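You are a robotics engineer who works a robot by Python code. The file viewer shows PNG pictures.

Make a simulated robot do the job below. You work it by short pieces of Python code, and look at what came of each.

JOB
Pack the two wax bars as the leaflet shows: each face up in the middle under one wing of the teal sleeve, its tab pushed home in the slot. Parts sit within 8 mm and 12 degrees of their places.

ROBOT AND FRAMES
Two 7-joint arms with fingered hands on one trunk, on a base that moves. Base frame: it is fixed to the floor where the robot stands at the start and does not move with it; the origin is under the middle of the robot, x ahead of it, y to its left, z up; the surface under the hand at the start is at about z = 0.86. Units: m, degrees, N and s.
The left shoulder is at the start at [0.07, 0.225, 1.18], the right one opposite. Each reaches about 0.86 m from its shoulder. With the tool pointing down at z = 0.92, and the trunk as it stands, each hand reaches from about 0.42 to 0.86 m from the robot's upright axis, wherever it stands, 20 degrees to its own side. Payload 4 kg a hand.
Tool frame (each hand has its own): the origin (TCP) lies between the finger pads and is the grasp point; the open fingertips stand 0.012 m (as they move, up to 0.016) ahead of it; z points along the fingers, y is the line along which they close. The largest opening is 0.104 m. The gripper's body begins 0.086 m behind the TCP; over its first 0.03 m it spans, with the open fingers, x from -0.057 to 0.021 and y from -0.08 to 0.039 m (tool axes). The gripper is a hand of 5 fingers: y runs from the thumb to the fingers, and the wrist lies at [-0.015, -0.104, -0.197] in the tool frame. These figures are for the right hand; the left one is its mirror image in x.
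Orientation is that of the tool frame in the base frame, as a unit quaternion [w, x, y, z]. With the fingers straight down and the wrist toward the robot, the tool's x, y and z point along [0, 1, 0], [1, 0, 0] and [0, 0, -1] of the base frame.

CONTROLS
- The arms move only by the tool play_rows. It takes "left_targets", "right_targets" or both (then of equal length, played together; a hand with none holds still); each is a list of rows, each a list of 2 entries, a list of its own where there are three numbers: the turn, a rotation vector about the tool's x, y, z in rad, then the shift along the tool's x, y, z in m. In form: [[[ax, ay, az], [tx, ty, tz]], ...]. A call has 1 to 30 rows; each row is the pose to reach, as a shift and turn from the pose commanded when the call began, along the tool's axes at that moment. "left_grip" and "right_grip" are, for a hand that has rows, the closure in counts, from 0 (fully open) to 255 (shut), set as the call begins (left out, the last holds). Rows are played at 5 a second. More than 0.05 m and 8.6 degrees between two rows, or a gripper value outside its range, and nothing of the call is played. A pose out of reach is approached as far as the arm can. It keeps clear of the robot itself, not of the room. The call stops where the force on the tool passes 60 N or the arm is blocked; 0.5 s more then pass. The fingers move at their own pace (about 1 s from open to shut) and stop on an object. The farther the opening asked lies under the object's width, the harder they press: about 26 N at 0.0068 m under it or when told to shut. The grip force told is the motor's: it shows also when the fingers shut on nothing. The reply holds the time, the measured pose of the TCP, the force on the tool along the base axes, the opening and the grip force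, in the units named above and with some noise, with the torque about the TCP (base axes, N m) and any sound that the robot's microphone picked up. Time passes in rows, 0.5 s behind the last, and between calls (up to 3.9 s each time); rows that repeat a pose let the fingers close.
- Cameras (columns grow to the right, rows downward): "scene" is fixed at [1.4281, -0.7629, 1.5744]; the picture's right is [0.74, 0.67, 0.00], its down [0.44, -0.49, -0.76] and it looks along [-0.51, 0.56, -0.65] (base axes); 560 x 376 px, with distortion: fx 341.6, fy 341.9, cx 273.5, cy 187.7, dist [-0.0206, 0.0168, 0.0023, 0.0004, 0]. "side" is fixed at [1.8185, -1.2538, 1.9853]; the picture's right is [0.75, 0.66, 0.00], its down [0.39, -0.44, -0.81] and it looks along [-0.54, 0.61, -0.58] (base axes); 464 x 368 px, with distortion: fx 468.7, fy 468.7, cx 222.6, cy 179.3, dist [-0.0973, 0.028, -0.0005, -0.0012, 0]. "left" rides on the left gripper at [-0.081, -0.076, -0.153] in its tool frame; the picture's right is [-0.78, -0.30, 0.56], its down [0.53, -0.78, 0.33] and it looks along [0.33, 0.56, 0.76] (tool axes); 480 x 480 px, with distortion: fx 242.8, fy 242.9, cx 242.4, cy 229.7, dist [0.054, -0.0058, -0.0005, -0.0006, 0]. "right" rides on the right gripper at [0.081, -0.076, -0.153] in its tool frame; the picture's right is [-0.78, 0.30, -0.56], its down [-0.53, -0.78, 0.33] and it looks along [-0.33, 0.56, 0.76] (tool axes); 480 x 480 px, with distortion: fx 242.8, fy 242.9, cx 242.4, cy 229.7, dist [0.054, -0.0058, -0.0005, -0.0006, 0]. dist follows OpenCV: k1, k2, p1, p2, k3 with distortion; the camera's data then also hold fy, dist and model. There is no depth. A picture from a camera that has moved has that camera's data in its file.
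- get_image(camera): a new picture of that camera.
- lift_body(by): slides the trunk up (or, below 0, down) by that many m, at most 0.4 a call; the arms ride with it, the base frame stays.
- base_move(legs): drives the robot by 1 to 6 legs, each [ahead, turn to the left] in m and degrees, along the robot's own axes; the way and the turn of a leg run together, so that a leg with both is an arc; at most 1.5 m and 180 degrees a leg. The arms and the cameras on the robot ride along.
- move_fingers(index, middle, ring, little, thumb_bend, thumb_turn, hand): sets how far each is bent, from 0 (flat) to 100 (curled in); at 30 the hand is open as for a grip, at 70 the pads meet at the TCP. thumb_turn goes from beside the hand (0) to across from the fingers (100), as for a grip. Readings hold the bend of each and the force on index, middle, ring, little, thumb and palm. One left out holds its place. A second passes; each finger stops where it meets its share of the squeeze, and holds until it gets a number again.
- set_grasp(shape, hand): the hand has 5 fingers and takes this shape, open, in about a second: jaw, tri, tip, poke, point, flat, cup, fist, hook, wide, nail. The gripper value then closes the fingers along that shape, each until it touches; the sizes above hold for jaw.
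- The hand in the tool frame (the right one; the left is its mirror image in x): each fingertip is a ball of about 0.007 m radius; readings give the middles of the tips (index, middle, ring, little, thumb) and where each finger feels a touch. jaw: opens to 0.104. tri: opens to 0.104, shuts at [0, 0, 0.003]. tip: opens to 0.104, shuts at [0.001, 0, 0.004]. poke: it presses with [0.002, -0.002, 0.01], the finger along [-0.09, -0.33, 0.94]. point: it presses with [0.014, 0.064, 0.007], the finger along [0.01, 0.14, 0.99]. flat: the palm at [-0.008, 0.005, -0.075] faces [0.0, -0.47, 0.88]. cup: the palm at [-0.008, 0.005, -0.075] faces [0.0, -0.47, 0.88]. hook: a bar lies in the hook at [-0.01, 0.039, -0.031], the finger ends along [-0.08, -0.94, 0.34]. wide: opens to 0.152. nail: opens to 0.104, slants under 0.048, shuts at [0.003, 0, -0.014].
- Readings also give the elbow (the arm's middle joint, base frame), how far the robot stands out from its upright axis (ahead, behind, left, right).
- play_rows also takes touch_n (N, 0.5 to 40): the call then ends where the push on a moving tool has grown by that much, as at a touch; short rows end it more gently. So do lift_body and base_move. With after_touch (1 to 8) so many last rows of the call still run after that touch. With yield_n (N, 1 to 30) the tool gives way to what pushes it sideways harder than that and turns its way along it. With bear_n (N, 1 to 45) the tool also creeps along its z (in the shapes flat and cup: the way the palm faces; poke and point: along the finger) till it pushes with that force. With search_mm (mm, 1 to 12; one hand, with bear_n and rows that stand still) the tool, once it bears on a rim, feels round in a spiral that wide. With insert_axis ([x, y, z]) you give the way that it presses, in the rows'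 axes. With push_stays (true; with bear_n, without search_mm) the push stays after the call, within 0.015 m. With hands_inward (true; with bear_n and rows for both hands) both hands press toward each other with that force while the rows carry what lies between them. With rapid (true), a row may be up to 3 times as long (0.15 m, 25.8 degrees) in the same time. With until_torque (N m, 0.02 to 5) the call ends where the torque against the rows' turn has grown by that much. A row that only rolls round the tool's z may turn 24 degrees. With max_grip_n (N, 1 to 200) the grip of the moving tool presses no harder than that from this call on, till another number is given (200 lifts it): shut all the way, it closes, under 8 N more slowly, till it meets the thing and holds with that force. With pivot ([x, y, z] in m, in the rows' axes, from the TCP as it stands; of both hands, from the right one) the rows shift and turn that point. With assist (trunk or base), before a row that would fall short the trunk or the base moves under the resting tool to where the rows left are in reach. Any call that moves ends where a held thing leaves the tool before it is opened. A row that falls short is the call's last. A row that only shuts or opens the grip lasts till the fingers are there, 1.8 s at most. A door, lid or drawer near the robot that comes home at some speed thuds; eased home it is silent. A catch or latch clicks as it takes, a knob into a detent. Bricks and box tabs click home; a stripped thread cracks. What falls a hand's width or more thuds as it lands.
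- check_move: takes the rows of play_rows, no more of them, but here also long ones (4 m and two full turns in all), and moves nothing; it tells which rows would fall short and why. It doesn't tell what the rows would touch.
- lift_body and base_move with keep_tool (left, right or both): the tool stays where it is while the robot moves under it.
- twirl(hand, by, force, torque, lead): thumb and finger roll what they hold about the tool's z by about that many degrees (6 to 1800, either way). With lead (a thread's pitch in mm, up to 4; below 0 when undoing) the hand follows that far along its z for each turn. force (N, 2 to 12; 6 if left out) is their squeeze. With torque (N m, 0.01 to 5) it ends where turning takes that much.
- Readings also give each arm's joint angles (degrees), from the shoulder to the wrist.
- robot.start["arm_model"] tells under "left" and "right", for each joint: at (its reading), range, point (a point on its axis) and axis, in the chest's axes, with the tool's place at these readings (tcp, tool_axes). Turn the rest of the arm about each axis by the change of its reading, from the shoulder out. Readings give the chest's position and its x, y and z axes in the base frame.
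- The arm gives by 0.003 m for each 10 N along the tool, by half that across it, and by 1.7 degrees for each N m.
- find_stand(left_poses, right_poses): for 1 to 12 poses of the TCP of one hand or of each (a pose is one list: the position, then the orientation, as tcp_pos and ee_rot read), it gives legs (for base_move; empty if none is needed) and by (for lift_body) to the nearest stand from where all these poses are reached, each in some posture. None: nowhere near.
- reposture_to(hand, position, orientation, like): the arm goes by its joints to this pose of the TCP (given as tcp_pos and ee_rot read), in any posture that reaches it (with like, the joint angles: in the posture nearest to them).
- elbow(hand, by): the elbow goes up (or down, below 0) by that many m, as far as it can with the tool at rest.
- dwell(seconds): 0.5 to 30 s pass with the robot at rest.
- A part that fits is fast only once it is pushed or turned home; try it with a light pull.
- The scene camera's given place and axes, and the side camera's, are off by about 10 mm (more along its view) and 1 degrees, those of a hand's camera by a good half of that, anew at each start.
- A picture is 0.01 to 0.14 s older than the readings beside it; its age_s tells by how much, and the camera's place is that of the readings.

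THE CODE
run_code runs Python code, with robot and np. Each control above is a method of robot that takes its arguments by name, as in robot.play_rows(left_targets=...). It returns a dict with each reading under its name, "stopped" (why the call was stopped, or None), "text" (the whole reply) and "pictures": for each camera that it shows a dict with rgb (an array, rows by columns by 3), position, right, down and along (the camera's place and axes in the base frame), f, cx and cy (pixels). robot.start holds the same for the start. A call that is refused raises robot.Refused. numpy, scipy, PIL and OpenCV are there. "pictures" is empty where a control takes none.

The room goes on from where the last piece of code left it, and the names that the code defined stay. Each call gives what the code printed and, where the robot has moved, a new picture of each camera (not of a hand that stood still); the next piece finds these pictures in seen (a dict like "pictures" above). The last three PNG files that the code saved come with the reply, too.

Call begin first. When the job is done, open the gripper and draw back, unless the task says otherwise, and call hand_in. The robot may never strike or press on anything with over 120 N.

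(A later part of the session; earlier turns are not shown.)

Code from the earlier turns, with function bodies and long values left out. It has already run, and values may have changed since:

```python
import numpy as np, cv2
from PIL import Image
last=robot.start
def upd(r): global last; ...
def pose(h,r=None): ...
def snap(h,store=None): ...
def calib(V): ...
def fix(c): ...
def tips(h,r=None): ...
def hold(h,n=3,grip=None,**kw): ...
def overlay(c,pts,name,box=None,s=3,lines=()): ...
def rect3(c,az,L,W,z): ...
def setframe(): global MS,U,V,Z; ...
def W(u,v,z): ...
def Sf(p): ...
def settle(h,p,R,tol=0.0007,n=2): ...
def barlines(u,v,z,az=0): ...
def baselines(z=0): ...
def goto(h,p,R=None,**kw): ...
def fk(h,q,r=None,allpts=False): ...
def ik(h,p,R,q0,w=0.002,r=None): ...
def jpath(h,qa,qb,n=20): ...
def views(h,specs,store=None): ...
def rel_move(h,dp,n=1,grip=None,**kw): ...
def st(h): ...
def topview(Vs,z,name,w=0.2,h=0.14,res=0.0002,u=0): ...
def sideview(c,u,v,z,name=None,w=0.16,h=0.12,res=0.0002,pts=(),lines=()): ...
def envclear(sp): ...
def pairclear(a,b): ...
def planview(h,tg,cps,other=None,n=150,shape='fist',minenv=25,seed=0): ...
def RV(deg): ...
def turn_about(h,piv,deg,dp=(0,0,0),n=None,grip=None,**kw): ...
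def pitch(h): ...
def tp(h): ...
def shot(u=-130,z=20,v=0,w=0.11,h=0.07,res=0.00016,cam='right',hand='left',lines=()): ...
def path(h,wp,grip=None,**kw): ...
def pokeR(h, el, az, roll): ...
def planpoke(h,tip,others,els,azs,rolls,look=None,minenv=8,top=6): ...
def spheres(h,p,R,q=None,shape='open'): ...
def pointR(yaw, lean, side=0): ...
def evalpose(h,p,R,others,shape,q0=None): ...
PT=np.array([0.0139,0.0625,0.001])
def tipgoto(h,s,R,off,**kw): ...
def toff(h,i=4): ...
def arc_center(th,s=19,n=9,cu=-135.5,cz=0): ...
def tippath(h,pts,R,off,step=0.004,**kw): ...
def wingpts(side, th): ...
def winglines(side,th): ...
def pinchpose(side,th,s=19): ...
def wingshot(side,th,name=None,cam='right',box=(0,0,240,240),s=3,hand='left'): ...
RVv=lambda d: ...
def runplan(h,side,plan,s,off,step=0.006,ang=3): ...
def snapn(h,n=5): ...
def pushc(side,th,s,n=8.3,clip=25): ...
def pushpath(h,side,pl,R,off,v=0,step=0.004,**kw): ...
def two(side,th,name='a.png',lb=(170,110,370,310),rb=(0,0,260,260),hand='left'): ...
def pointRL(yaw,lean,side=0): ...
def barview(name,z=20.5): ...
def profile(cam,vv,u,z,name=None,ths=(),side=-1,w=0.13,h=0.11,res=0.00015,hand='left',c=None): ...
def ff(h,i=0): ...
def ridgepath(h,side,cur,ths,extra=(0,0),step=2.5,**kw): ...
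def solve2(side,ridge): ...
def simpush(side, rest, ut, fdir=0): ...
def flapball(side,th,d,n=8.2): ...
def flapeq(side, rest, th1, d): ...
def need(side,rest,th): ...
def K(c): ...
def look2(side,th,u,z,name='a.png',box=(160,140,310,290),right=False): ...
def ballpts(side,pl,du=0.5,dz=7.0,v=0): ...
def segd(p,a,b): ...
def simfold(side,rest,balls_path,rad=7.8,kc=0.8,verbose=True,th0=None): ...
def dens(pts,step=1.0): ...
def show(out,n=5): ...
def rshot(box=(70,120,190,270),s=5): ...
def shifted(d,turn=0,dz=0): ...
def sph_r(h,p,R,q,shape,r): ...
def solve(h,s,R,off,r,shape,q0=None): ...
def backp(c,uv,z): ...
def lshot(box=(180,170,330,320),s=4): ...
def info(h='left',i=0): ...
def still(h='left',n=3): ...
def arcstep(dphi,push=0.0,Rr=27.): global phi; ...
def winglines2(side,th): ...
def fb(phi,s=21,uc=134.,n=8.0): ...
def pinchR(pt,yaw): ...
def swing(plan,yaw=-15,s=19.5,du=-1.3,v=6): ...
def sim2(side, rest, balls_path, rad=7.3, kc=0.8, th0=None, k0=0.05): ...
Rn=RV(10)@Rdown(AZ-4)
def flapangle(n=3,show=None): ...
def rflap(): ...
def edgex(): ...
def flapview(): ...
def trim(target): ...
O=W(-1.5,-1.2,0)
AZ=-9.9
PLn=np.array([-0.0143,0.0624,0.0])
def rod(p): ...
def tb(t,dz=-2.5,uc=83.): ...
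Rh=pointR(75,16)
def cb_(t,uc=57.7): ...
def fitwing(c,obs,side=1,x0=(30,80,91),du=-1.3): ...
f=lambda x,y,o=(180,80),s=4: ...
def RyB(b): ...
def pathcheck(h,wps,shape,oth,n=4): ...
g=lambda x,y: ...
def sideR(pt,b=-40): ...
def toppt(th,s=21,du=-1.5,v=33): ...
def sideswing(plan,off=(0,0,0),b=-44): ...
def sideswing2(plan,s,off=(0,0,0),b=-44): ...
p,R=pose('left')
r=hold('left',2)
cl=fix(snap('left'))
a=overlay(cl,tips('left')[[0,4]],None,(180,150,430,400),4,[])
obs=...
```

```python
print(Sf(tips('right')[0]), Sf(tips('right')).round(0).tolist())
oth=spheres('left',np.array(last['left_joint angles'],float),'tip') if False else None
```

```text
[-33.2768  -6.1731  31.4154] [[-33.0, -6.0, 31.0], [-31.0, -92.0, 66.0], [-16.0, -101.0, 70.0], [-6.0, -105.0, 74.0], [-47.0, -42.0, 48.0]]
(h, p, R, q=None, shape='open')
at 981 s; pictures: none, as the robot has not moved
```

```python
oth=[spheres('left',*pose('left'),np.array(last['left_joint angles'],float),'open')]
wps=[(W(*s)-Rh@PT,Rh) for s in [(-32,-7,46),(-20,-52,46),(-2,-52,40),(-2,-52,17),(8,-52,17)]]
pathcheck('right',wps,'point',oth)
r=tippath('right',[(-33,-6,40),(-32,-10,46),(-20,-52,46),(-3,-52,40)],Rh,PT,step=0.006)
r=hold('right',2); info('right')
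cr=fix(snap('right')); cl=fix(snap('left'))
a=overlay(cr,tips('right')[[0]],None,(130,90,330,290),4,baselines())
b=overlay(cl,tips('right')[[0]],None,(260,220,460,420),4,[])
Image.fromarray(np.hstack([a,b])).save('a.png')
```

```text
[-34. -69.  30.] [ 46.  27. -40.  85.  85. -69. -48.] env,pair,margin,err [15, 82, 46, 0]
[ -22. -114.   30.] [ 46.  29. -37.  80.  89. -72. -54.] env,pair,margin,err [-2, 93, 43, 0]
[  -4. -114.   24.] [ 48.  27. -38.  74.  89. -72. -57.] env,pair,margin,err [-8, 99, 43, 0]
[  -4. -114.    1.] [ 47.  26. -38.  72.  89. -71. -60.] env,pair,margin,err [-31, 99, 43, 0]
[   6. -114.    1.] [ 48.  25. -38.  69.  89. -71. -61.] env,pair,margin,err [-31, 99, 44, 0]
 tip [ -2.8 -54.9  35.4] F [0.5 0.3 0.1] ff [0.0, 0.1] 0.0
at 985 s; pictures: scene, right, side, a.png
```

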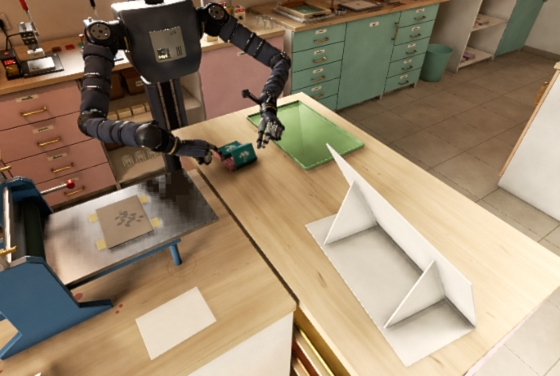

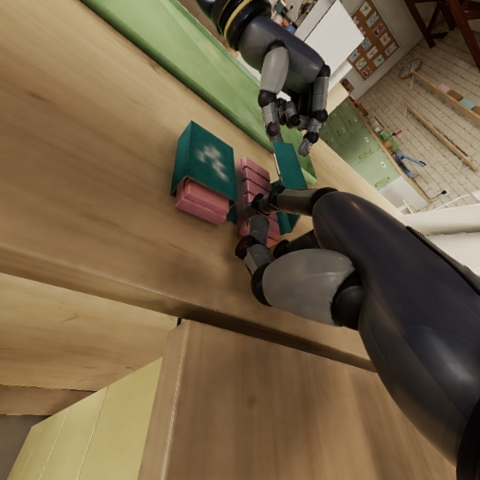

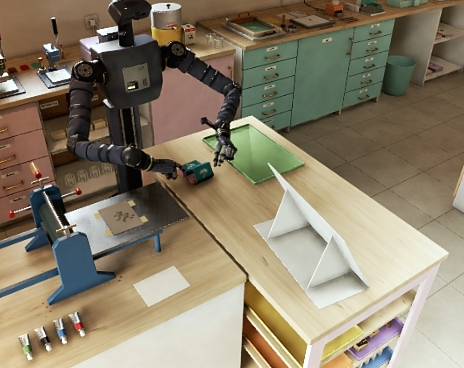

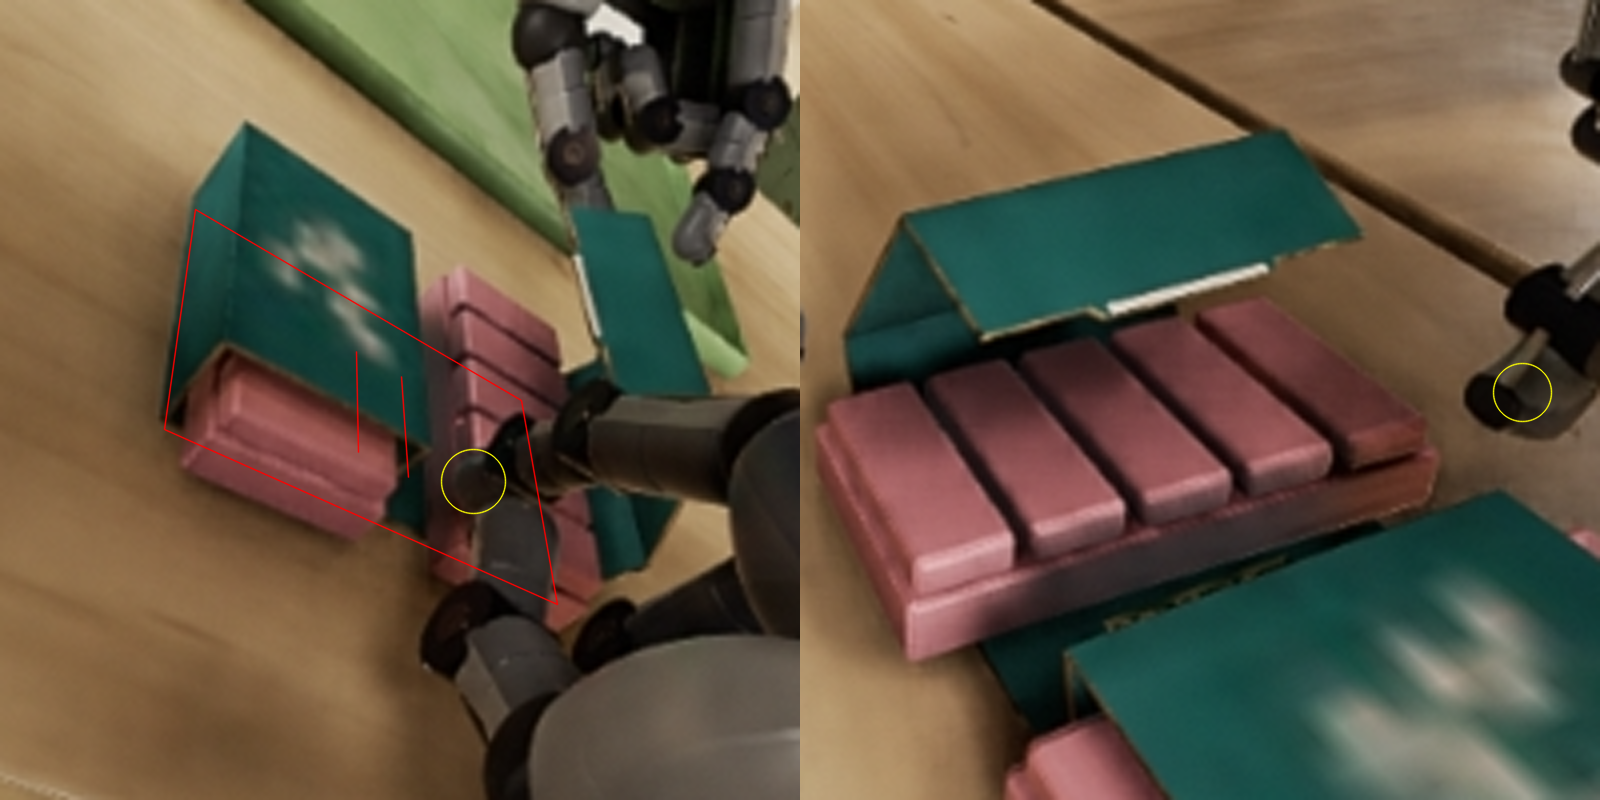

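```python
p,R=pose('right'); r=goto('right',p+Z*0.02+V*0.005,R,step=0.006); info('right')
print(last['right_fingertips'], last['right_finger bends'] if 'right_finger bends' in last else [k for k in last if k.startswith('right')])
for yaw in (20,35,50,65,75):
    for lean in (16,8,0,-8,-16):
        R=pointR(yaw,lean); q,e,ea,ec,pc,mg=evalpose('right',W(3,-50,17)-R@PT,R,oth,'point')
        print(yaw,lean,q.round(),e,ea,ec,pc,mg)
```

```text
tip [ -2.9 -49.5  53.8] F [-0.2  0.3  0.6] ff [0.0, 0.1] 0.0 
[[0.0144, 0.0618, -0.0001], [-0.0089, -0.0061, -0.0567], [-0.026, -0.0096, -0.0625], [-0.0364, -0.01, -0.0668], [0.0185, 0.0306, -0.0272]] ['right_tcp_pos', 'right_ee_rot', 'right_contact_force', 'right_wrist_torque', 'right_grip_width', 'right_grasp_force', 'right_shape', 'right_bend', 'right_finger forces', 'right_fingertips', 'right_joint angles', 'right_elbow', "right joints allow a turn about the tool's z of"]
20 16 [ 17.   9. -22. 113.  14. -71.   4.] 0.0 0.0 4 106 31
20 8 [ 26.  15. -29. 110.  19. -80.  13.] 0.0 0.0 5 104 34
20 0 [ 35.  18. -35. 106.  26. -87.  18.] 0.0 0.0 6 100 28
20 -8 [ 44.  18. -41. 100.  34. -93.  22.] 0.0 0.0 6 89 22
20 -16 [ 52.  18. -45.  93.  41. -98.  24.] 0.0 0.0 6 82 17
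35 16 [ 23.  20. -24. 106.  37. -65.  -7.] 0.0 0.0 4 108 38
35 8 [ 31.  23. -31. 105.  39. -73.  -0.] 0.0 0.0 5 105 39
35 0 [ 40.  24. -37. 101.  42. -80.   4.] 0.0 0.0 6 103 35
35 -8 [ 48.  23. -43.  96.  46. -86.   7.] 0.0 0.0 6 100 29
35 -16 [ 55.  21. -48.  89.  50. -92.   8.] 0.0 0.0 6 98 23
50 16 [ 33.  29. -33.  96.  62. -59. -23.] 0.0 0.0 4 109 48
50 8 [ 40.  29. -37.  95.  59. -67. -17.] 0.0 0.0 5 106 48
50 0 [ 46.  27. -41.  93.  58. -75. -13.] 0.0 0.0 6 103 40
50 -8 [ 53.  25. -46.  88.  59. -82. -11.] 0.0 0.0 6 100 33
50 -16 [ 59.  22. -50.  83.  59. -89.  -9.] 0.0 0.0 6 97 26
65 16 [ 42.  29. -37.  82.  81. -63. -46.] 0.0 0.0 -31 110 52
65 8 [ 47.  28. -41.  83.  76. -69. -39.] 0.0 0.0 -15 107 46
65 0 [ 52.  27. -45.  81.  72. -75. -34.] 0.0 0.0 6 103 40
65 -8 [ 57.  24. -49.  79.  69. -82. -30.] 0.0 0.0 6 100 33
65 -16 [ 62.  20. -53.  75.  66. -88. -27.] 0.0 0.0 6 96 27
75 16 [ 47.  25. -38.  71.  89. -71. -60.] 0.0 0.0 -31 110 44
75 8 [ 52.  25. -42.  72.  83. -74. -53.] 0.0 0.0 -15 107 41
75 0 [ 56.  24. -46.  72.  78. -79. -47.] 0.0 0.0 6 103 36
75 -8 [ 61.  22. -50.  71.  74. -83. -43.] 0.0 0.0 6 99 32
75 -16 [ 65.  18. -54.  68.  70. -88. -40.] 0.0 0.0 6 96 27
at 986 s; pictures: scene, right, side
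```

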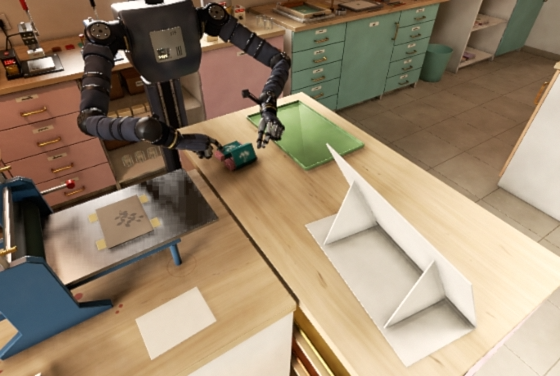

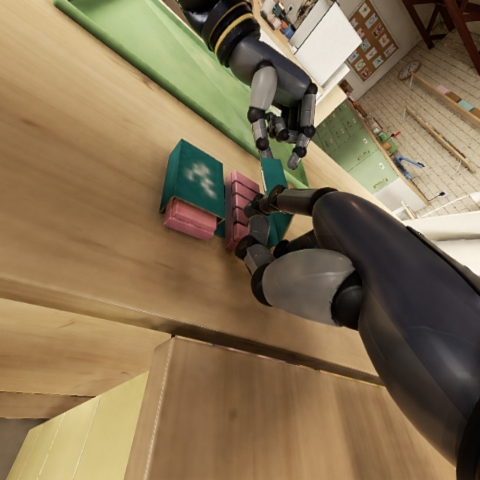

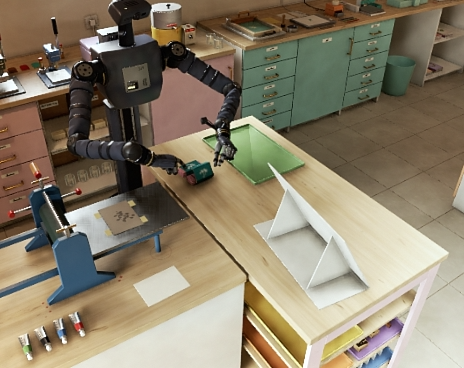

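```python
Ru=pointR(58,2)
wps=[(W(*s)-Ru@PT,Ru) for s in [(-3,-52,55),(-3,-51,36),(-3,-51,16),(8,-51,16)]]
pathcheck('right',wps,'point',oth)
r=goto('right',*wps[0],step=0.006,ang=4); r=goto('right',*wps[1],step=0.004); r=hold('right',2); info('right')
cr=fix(snap('right')); cl=fix(snap('left'))
a=overlay(cr,tips('right')[[0]],None,(130,90,330,290),4,baselines())
b=overlay(cl,tips('right')[[0]],None,(260,220,460,420),4,[])
Image.fromarray(np.hstack([a,b])).save('a.png')
```

```text
[ -24. -112.   54.] [ 52.  30. -43.  91.  69. -75. -21.] env,pair,margin,err [14, 99, 40, 0]
[ -24. -111.   35.] [ 50.  30. -44.  90.  69. -73. -22.] env,pair,margin,err [25, 99, 40, 0]
[ -24. -111.   15.] [ 48.  30. -44.  89.  68. -71. -24.] env,pair,margin,err [5, 99, 42, 0]
[ -13. -111.   15.] [ 50.  28. -45.  86.  68. -71. -25.] env,pair,margin,err [5, 99, 44, 0]
 tip [ -4.1 -49.7  36.6] F [ 0.3 -0.4 -0.1] ff [0.0, 0.0] 0.2
at 990 s; pictures: scene, right, side, a.png
```

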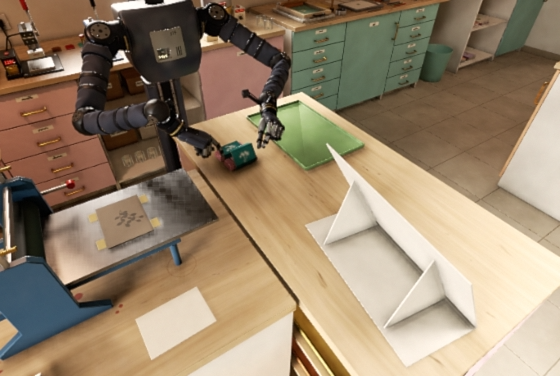

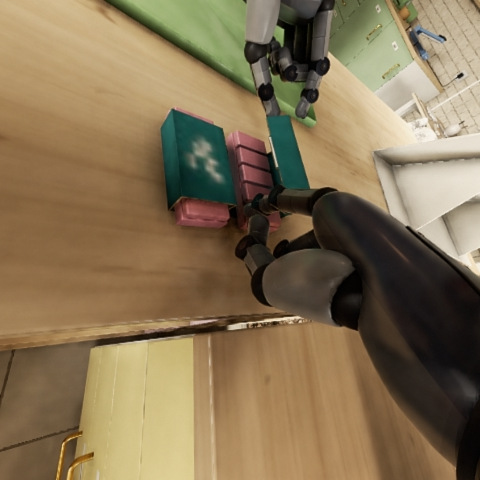

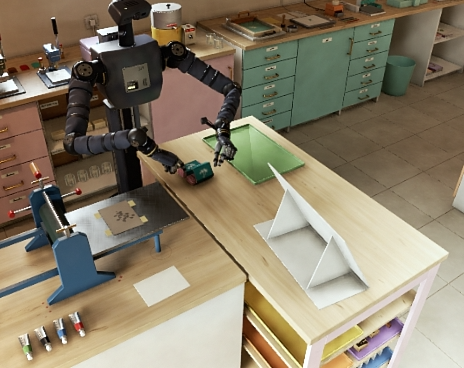

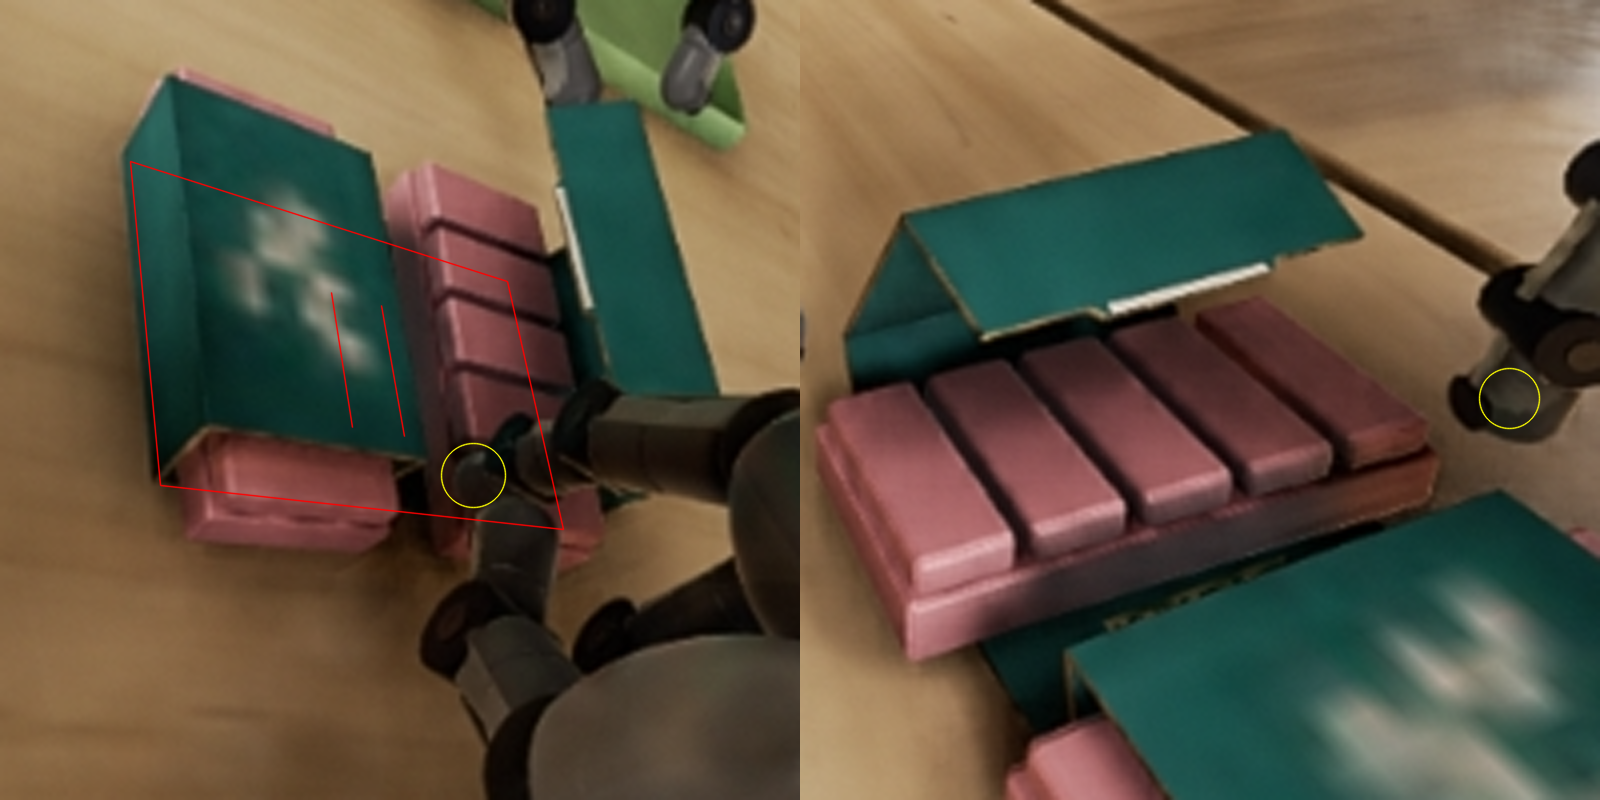

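```python
for nm,px,z in [('near inner -v bottom',(383,547),1),('near inner -v ledge',(399,512),14),('near outer -v bottom',(190,543),1),('far inner -v bottom',(440,567),1),('far inner +v ledge',(410,168),14),('far rib inner +v',(430,161),21),('far rib outer +v',(535,203),21),('ridge near -v',(424,458),26),('ridge near +v',(371,153),26),('wall crease -v',(162,485),0.5)]:
    print(nm,Sf(backp(cr,f(*px,(130,90),4),O[2]+z/1000)).round(1))
r=tipgoto('right',(-1.5,-52,30),Ru,PT,step=0.003); info('right')
r=tipgoto('right',(-1.5,-52,14),Ru,PT,step=0.002,touch_n=2.0); r=hold('right',2); info('right')
cr=fix(snap('right')); cl=fix(snap('left'))
a=overlay(cr,tips('right')[[0]],None,(130,90,330,290),4,baselines())
b=overlay(cl,tips('right')[[0]],None,(260,220,460,420),4,[])
Image.fromarray(np.hstack([a,b])).save('a.png')
```

```text
near inner -v bottom [ -5.2 -52.6   1. ]
near inner -v ledge [ -8.5 -49.2  14. ]
near outer -v bottom [-54.1 -55.3   1. ]
far inner -v bottom [ 11.2 -56.8   1. ]
far inner +v ledge [15.4 57.4 14. ]
far rib inner +v [16.8 54.7 21. ]
far rib outer +v [55.4 54.1 21. ]
ridge near -v [ -8.1 -41.1  26. ]
ridge near +v [-7.3 43.8 26. ]
wall crease -v [-58.8 -42.3   0.5]
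 tip [ -2.  -52.8  30.7] F [ 0.  -0.1  0. ] ff [0.0, 0.0] 0.1 
 tip [ -1.4 -53.1  14.3] F [ 0.5 -0.2 -0.4] ff [0.0, 0.0] 0.0
at 993 s; pictures: scene, right, side, a.png
```

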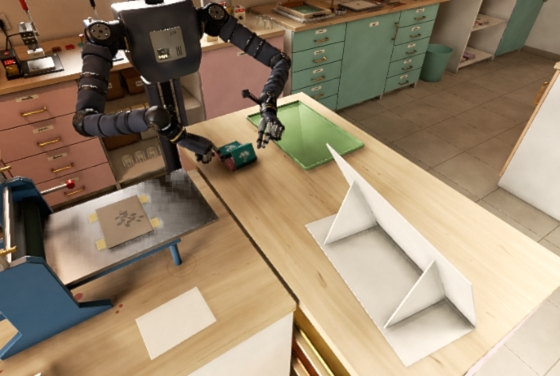

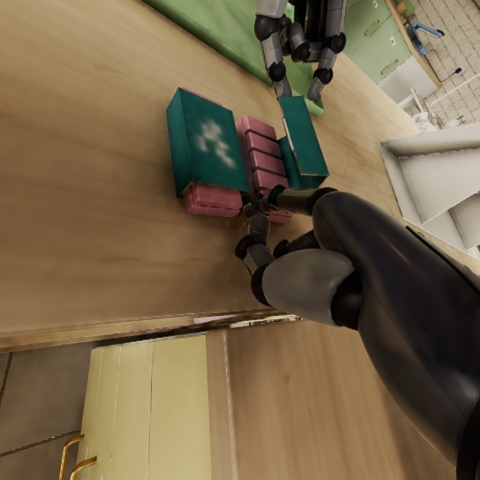

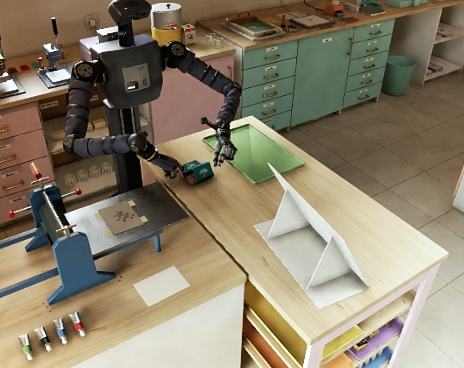

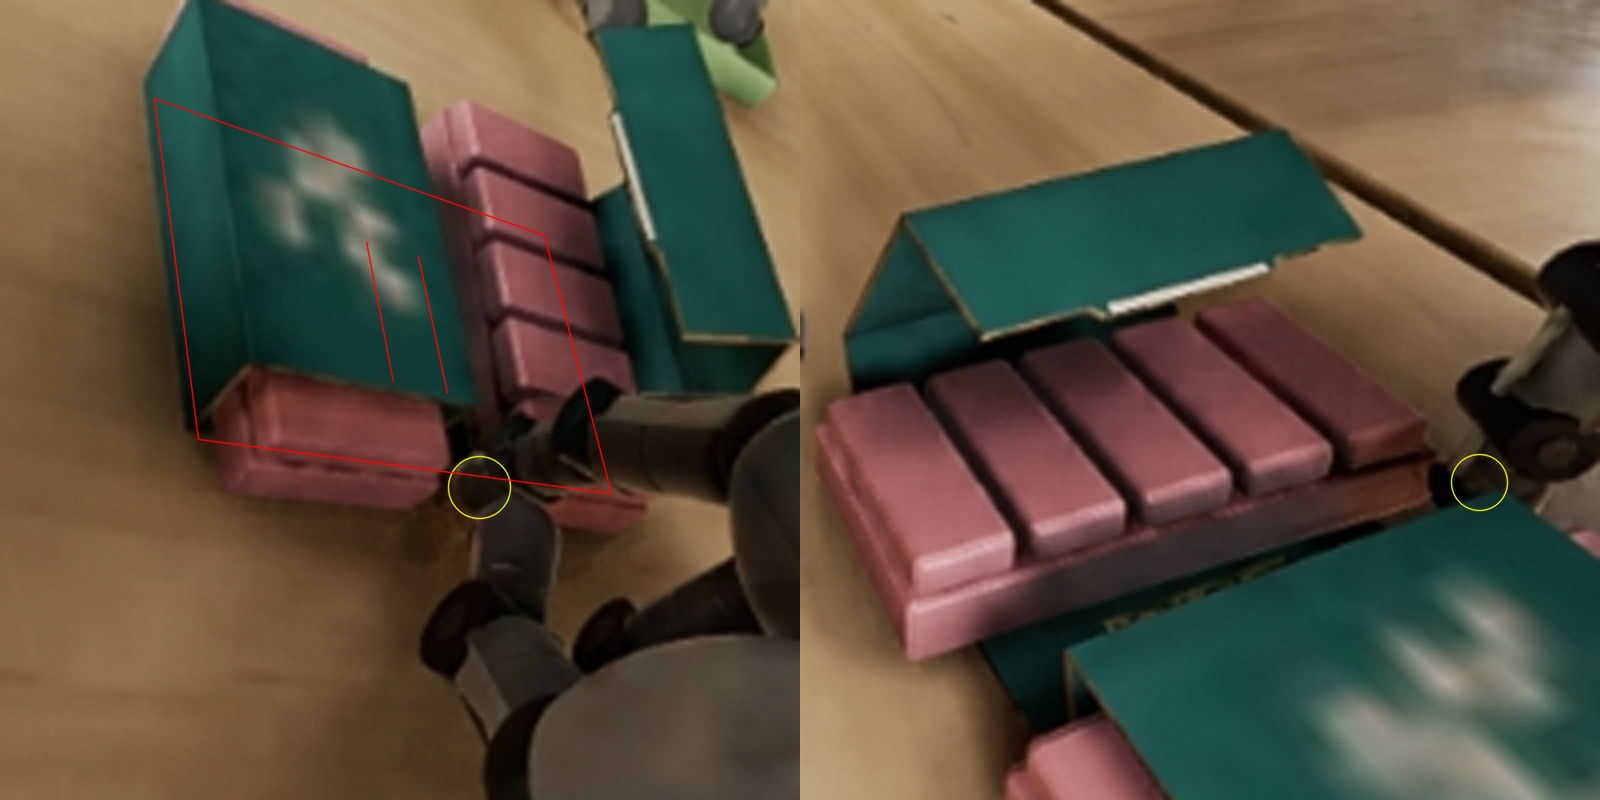

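```python
ims=[]
for u in (3.0,5.5):
    r=tipgoto('right',(u,-51,14),Ru,PT,step=0.001); r=hold('right',2); info('right')
    cl=fix(snap('left'))
    ims.append(overlay(cl,tips('right')[[0]],None,(260,220,460,420),4,[np.array([W(13,56,1),W(13,-56,1)]),np.array([W(13,56,14),W(13,-56,14)])]))
Image.fromarray(np.hstack(ims)).save('a.png')
```

```text
tip [  0.2 -50.9  15.4] F [-0.1  0.3  0.6] ff [0.2, 0.0] 0.0 
 tip [  6.4 -51.2  16.7] F [ 0.3 -0.5 -0.1] ff [0.3, 0.0] 0.0    contact [ 14.  -51.2  17. ] rel tip [7.6 0.  0.3]
at 997 s; pictures: scene, right, side, a.png
```

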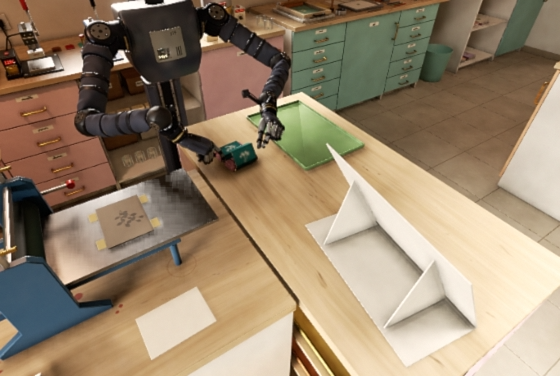

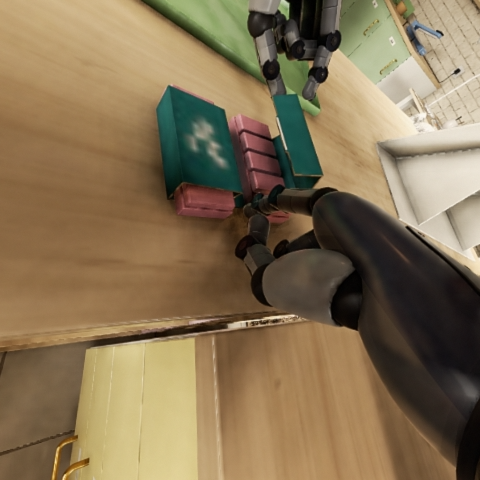

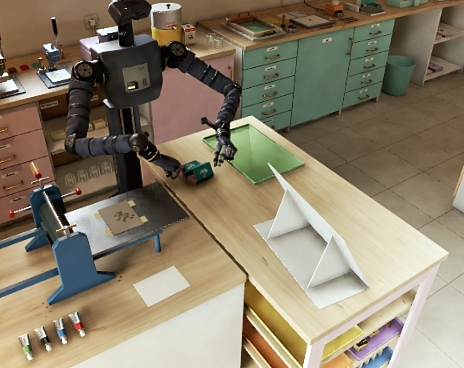

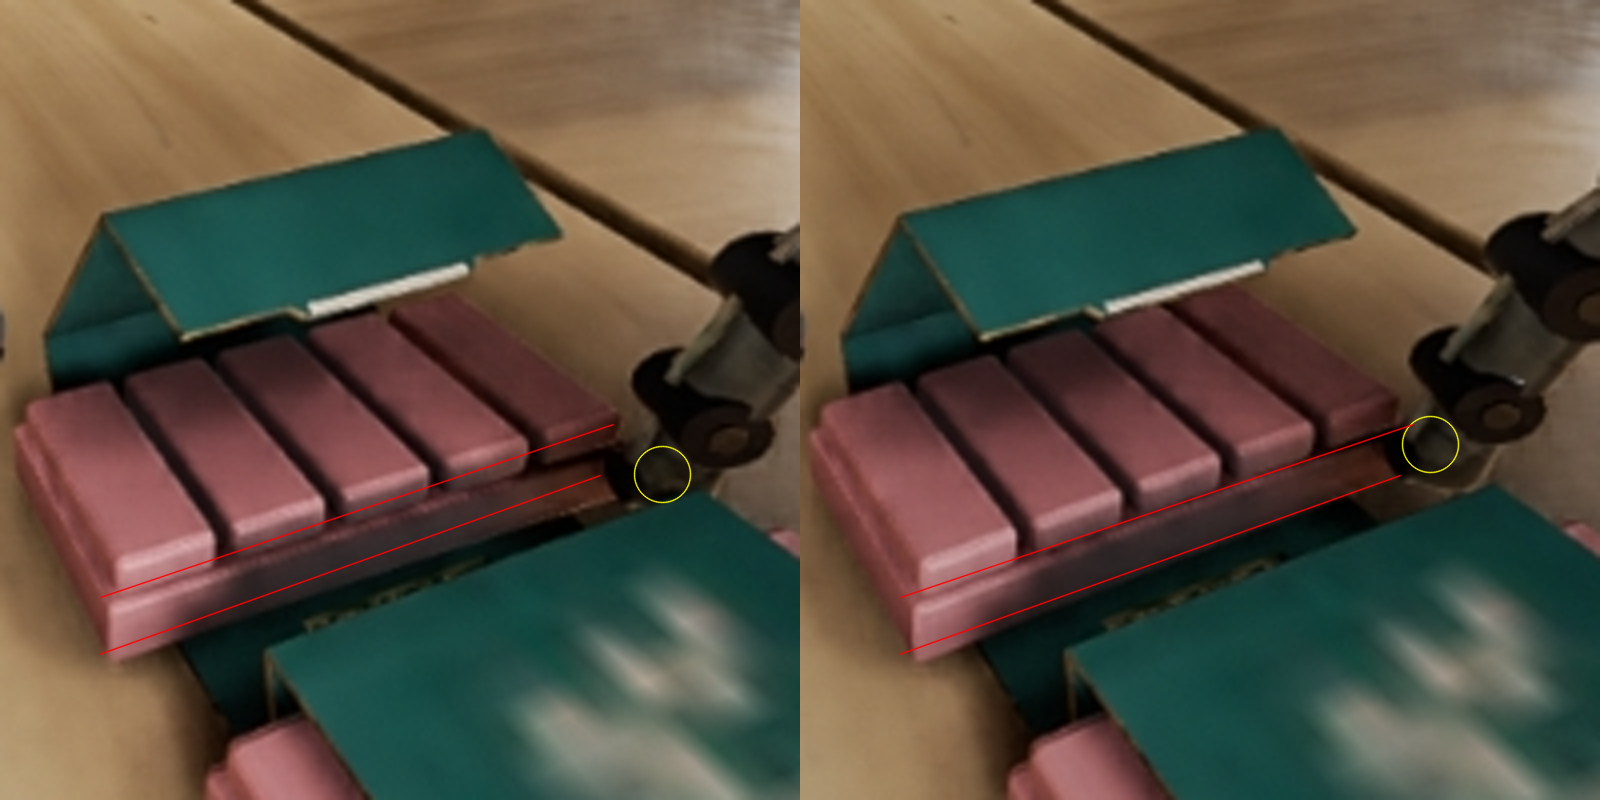

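```python
r=tippath('right',[(1,-53,16),(0,-54,30),(-2,-52,48)],Ru,PT,step=0.004); info('right')
wps=[(W(-25,-25,50)-Ru@PT,Ru),(W(-32,-7,46)-Rh@PT,Rh),(W(-32,-7,37)-Rh@PT,Rh)]
pathcheck('right',wps,'point',oth)
r=goto('right',*wps[1],via=wps[:1],step=0.006,ang=4); r=hold('right',2)
r=goto('right',*wps[2],step=0.003); r=hold('right',2); info('right')
cr=fix(snap('right')); cl=fix(snap('left'))
a=overlay(cr,tips('right')[[0]],None,(130,90,330,290),4,baselines())
b=overlay(cl,tips('right')[[0]],None,(260,220,460,420),4,winglines2(1,(70,49,86.5)))
Image.fromarray(np.hstack([a,b])).save('a.png')
```

```text
tip [ -2.5 -53.1  48. ] F [-0.1 -0.   0.1] ff [0.0, 0.0] 0.0 
[-46. -85.  49.] [ 51.  30. -46.  96.  67. -74. -15.] env,pair,margin,err [37, 93, 41, 0]
[-34. -69.  30.] [ 46.  27. -40.  85.  85. -69. -47.] env,pair,margin,err [28, 85, 44, 0]
[-34. -69.  21.] [ 45.  27. -40.  84.  85. -68. -48.] env,pair,margin,err [19, 83, 47, 0]
 tip [-33.6  -8.4  36.1] F [-0.5 -0.2  0.9] ff [0.0, 0.0] 0.0
at 1004 s; pictures: scene, right, side, a.png
```

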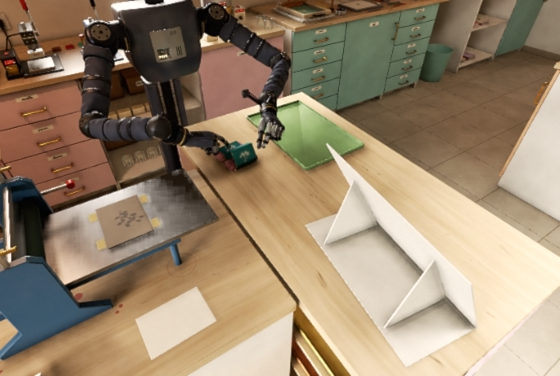

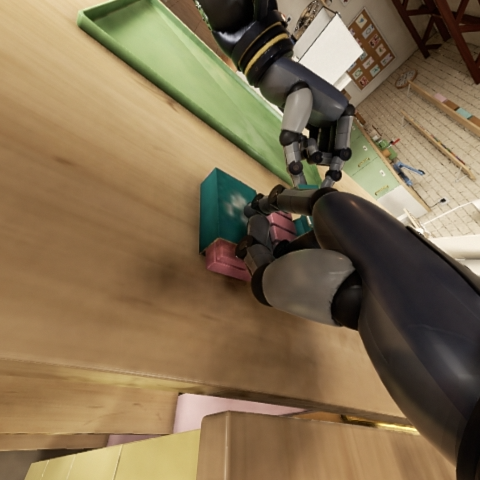

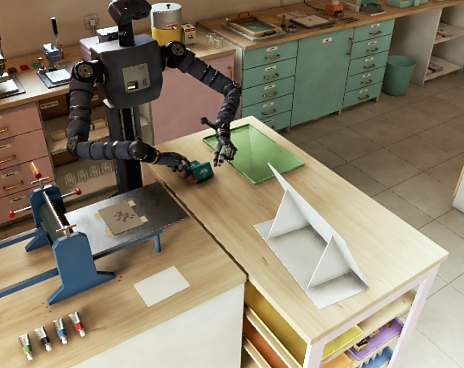

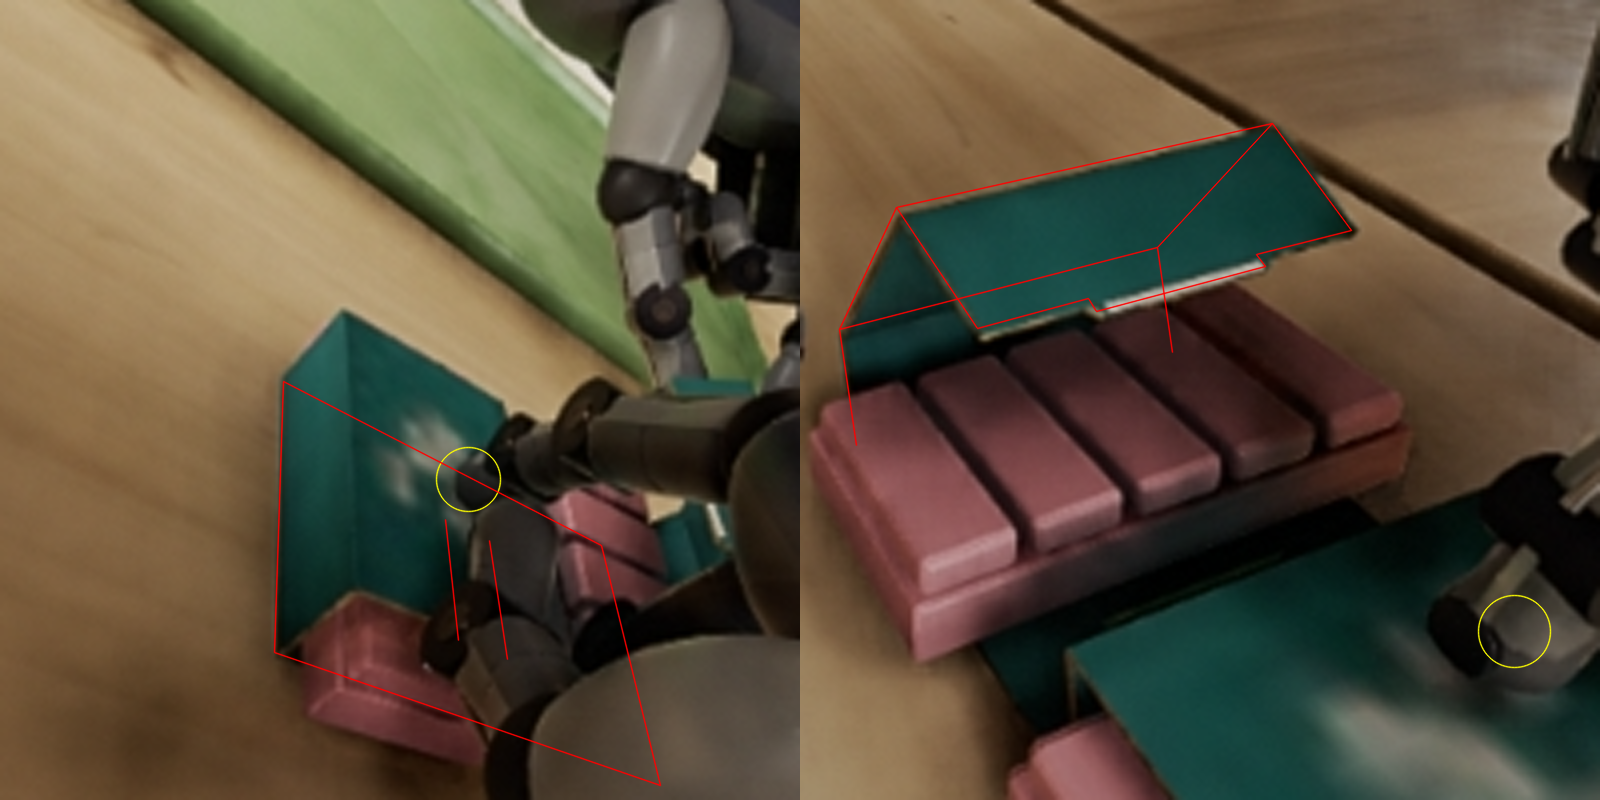

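```python
r=hold('right',8,bear_n=8,push_stays=True); info('right')
RL=pointRL(-88,16)
oth=[spheres('right',*pose('right'),np.array(last['right_joint angles'],float),'point')]
p,R=pose('left'); print(Sf(p))
wps=[(p+Z*0.04+V*0.01,R),(W(110,90,115),Rn),(W(90,35,90)-RL@PLn,RL)]
pathcheck('left',wps,'open',oth)
print('direct'); pathcheck('left',[wps[0],wps[2]],'open',oth,n=8)
```

```text
tip [-31.   -1.4  31.8] F [ 0.1 -1.1  6.6] ff [6.6, 0.0] 0.0    contact [-30.4  -0.9  27.5] rel tip [ 0.7  0.5 -4.3]
[60.8745 69.6339 58.5   ]
[61. 80. 99.] [ 52.  47. -67. 100.  -2. -20. 104.] env,pair,margin,err [34, 79, 44, 0]
[110.  90. 115.] [ 91.  20. -89.  62.  71. -72.  46.] env,pair,margin,err [76, 99, 43, 0]
[102.  95.  73.] [ 75.  18. -59.  31. 112. -78. -80.] env,pair,margin,err [39, 99, 29, 0]
direct
[61. 80. 99.] [ 52.  47. -67. 100.  -2. -20. 105.] env,pair,margin,err [29, 78, 44, 0]
[102.  95.  73.] [  88.   19. -110.   31.  -18.   69.   90.] env,pair,margin,err [39, 99, 29, 0]
at 1006 s; pictures: scene, right, side
```

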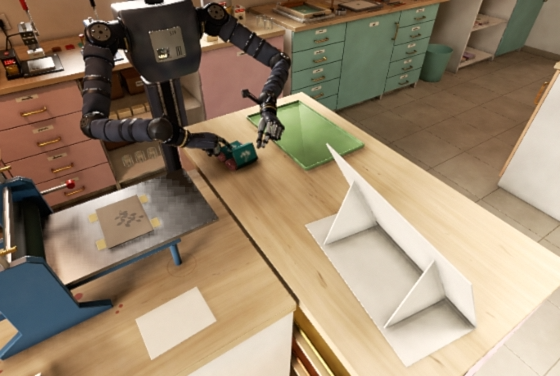

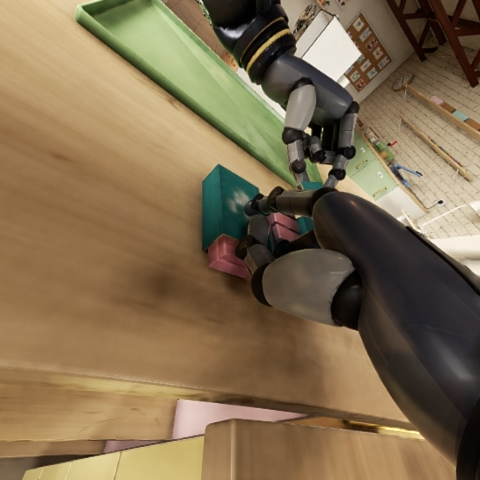

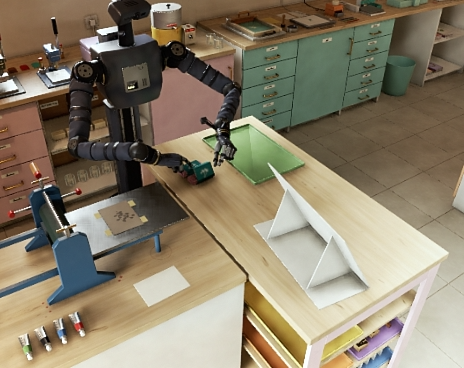

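```python
r=hold('left',3); info('right')
cl=fix(snap('left')); cr=fix(snap('right'))
a=overlay(cr,tips('right')[[0]],None,(130,90,330,290),4,baselines())
b=overlay(cl,tips('right')[[0]],None,(240,220,440,420),4,winglines2(1,(70,49,86.5)))
Image.fromarray(np.hstack([a,b])).save('a.png')
```

```text
tip [-29.1  -1.   32.1] F [ 0.2 -1.3  8.6] ff [7.6, 0.1] 0.0    contact [-29.5  -1.5  26.2] rel tip [-0.5 -0.5 -5.9]
at 1007 s; pictures: scene, side, a.png
```

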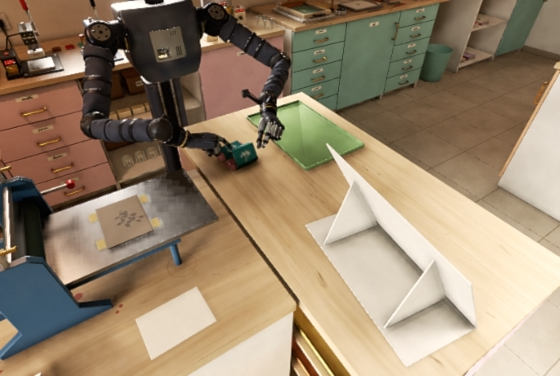

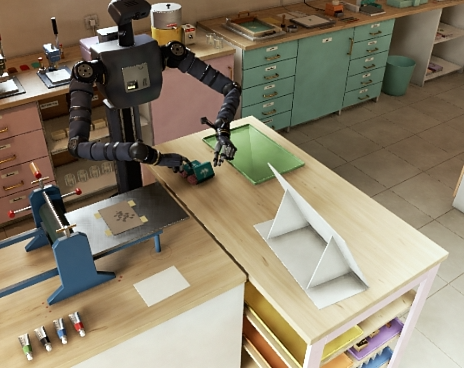

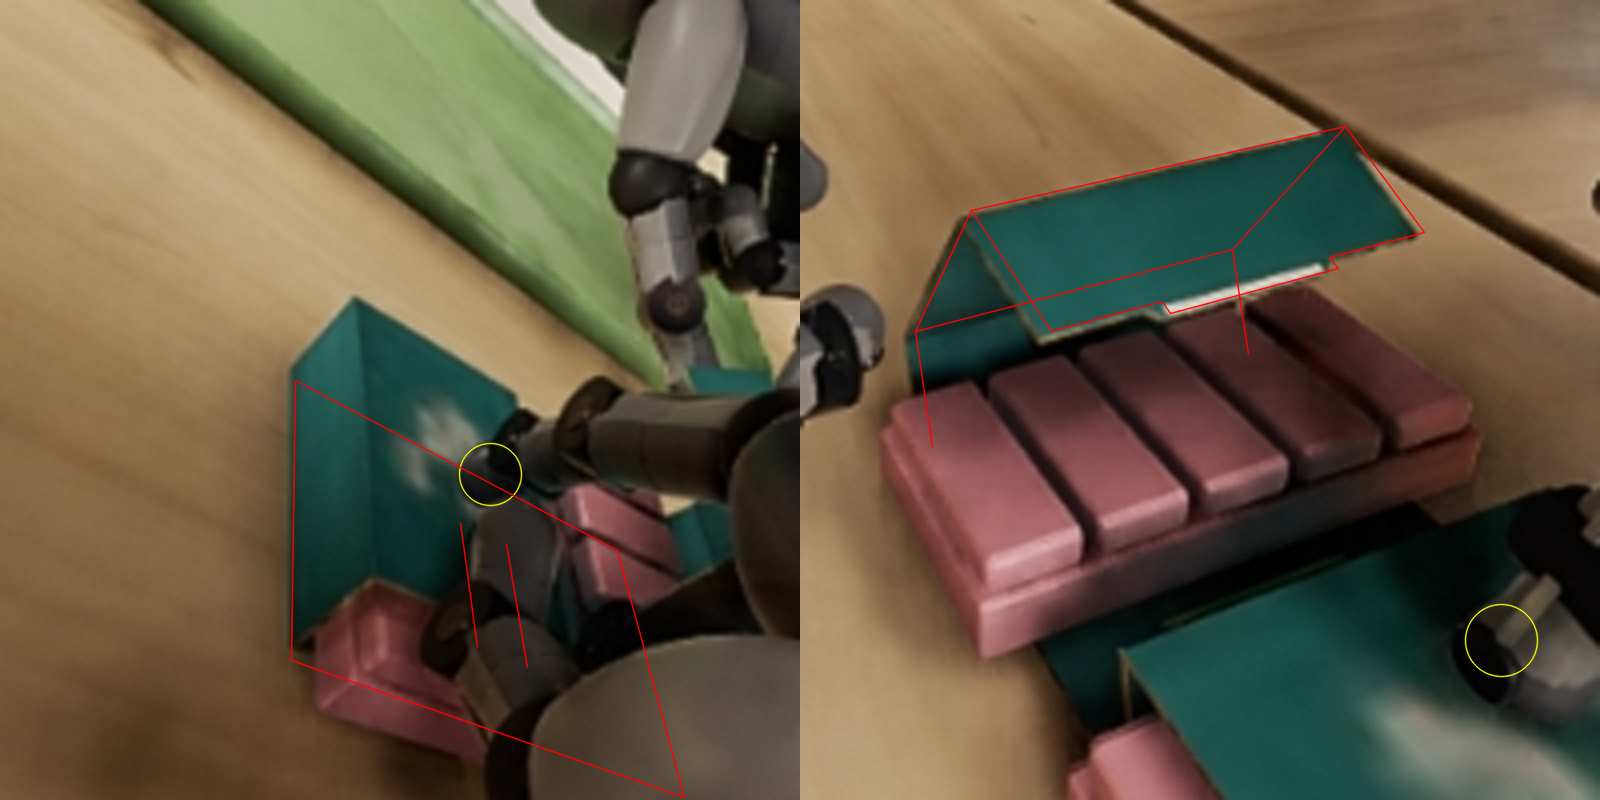

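```python
obs={(1,1):f(106,337,(240,220),4),(2,1):f(162,217,(240,220),4),(2,-1):f(536,130,(240,220),4),(3,-1):f(616,235,(240,220),4),(3,1):f(238,344,(240,220),4)}
print(fitwing(cl,obs,1,(70,49,86)))
O=O+V*0.003; AZ=AZ+0.5; setframe()
print(O,AZ,fitwing(cl,obs,1,(70,49,86)))
print('near ridge',Sf(backp(cl,f(320,650,(240,220),4),O[2]+0.026)))
RL=pointRL(-88,16)
p,R=pose('left')
r=goto('left',p+Z*0.04+V*0.01,R,step=0.01)
r=goto('left',W(105,90,115),Rn,step=0.015,ang=6); print(last['left_joint angles'])
r=upd(robot.set_grasp(shape='point',hand='left')); r=hold('left',2,max_grip_n=200)
r=goto('left',W(85,35,95)-RL@PLn,RL,step=0.015,ang=6); print(last['left_joint angles'])
for i in range(3):
    r=upd(robot.move_fingers(middle=29,hand='left')); print(r['left_bend'],Sf(tips('left')).round(1).tolist())
info('right')
```

```text
(array([66.5, 52.7, 87.1,  1.8, -0.3]), array([ 0.2, -0.2, -0.1, -0.2,  0.3,  0.5, -0.4,  1.2,  0.6, -1.3,  1.3, -0.2]))
[ 0.6664 -0.1358  0.86  ] -9.4 (array([69.5, 49.6, 87.5, -0.4,  0.3]), array([-0.4,  0.3, -0.5, -0.1,  0.3, -0.1, -0.2,  0.9,  0.6, -0.7, -0.3,  0.2]))
near ridge [-9.4577 42.1    26.    ]
[97.7, 21.7, -102.3, 65.4, 80.5, -65.0, 49.7]
[76.7, 21.9, -69.5, 36.8, 122.0, -74.1, -78.4]
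[29.0, 81.0, 100.0, 100.0, 99.0, 87.0] [[85.0, 35.6, 94.2], [107.0, 100.2, 103.5], [121.8, 122.4, 135.6], [132.4, 125.5, 139.0], [81.0, 72.8, 111.2]]
[29.0, 49.0, 100.0, 100.0, 99.0, 87.0] [[84.8, 35.5, 94.2], [109.9, 60.4, 91.9], [121.6, 122.2, 135.6], [132.2, 125.4, 139.0], [80.8, 72.7, 111.2]]
[29.0, 30.0, 100.0, 100.0, 95.0, 95.0] [[84.8, 35.5, 94.3], [109.7, 37.7, 91.7], [121.6, 122.2, 135.7], [132.2, 125.4, 139.1], [80.0, 72.5, 112.3]]
 tip [-29.   -2.8  31.7] F [ 0.6 -0.4  8.7] ff [8.5, 0.0] 0.0    contact [-30.3  -4.1  27.4] rel tip [-1.3 -1.3 -4.4]
at 1021 s; pictures: scene, right, left, side
```

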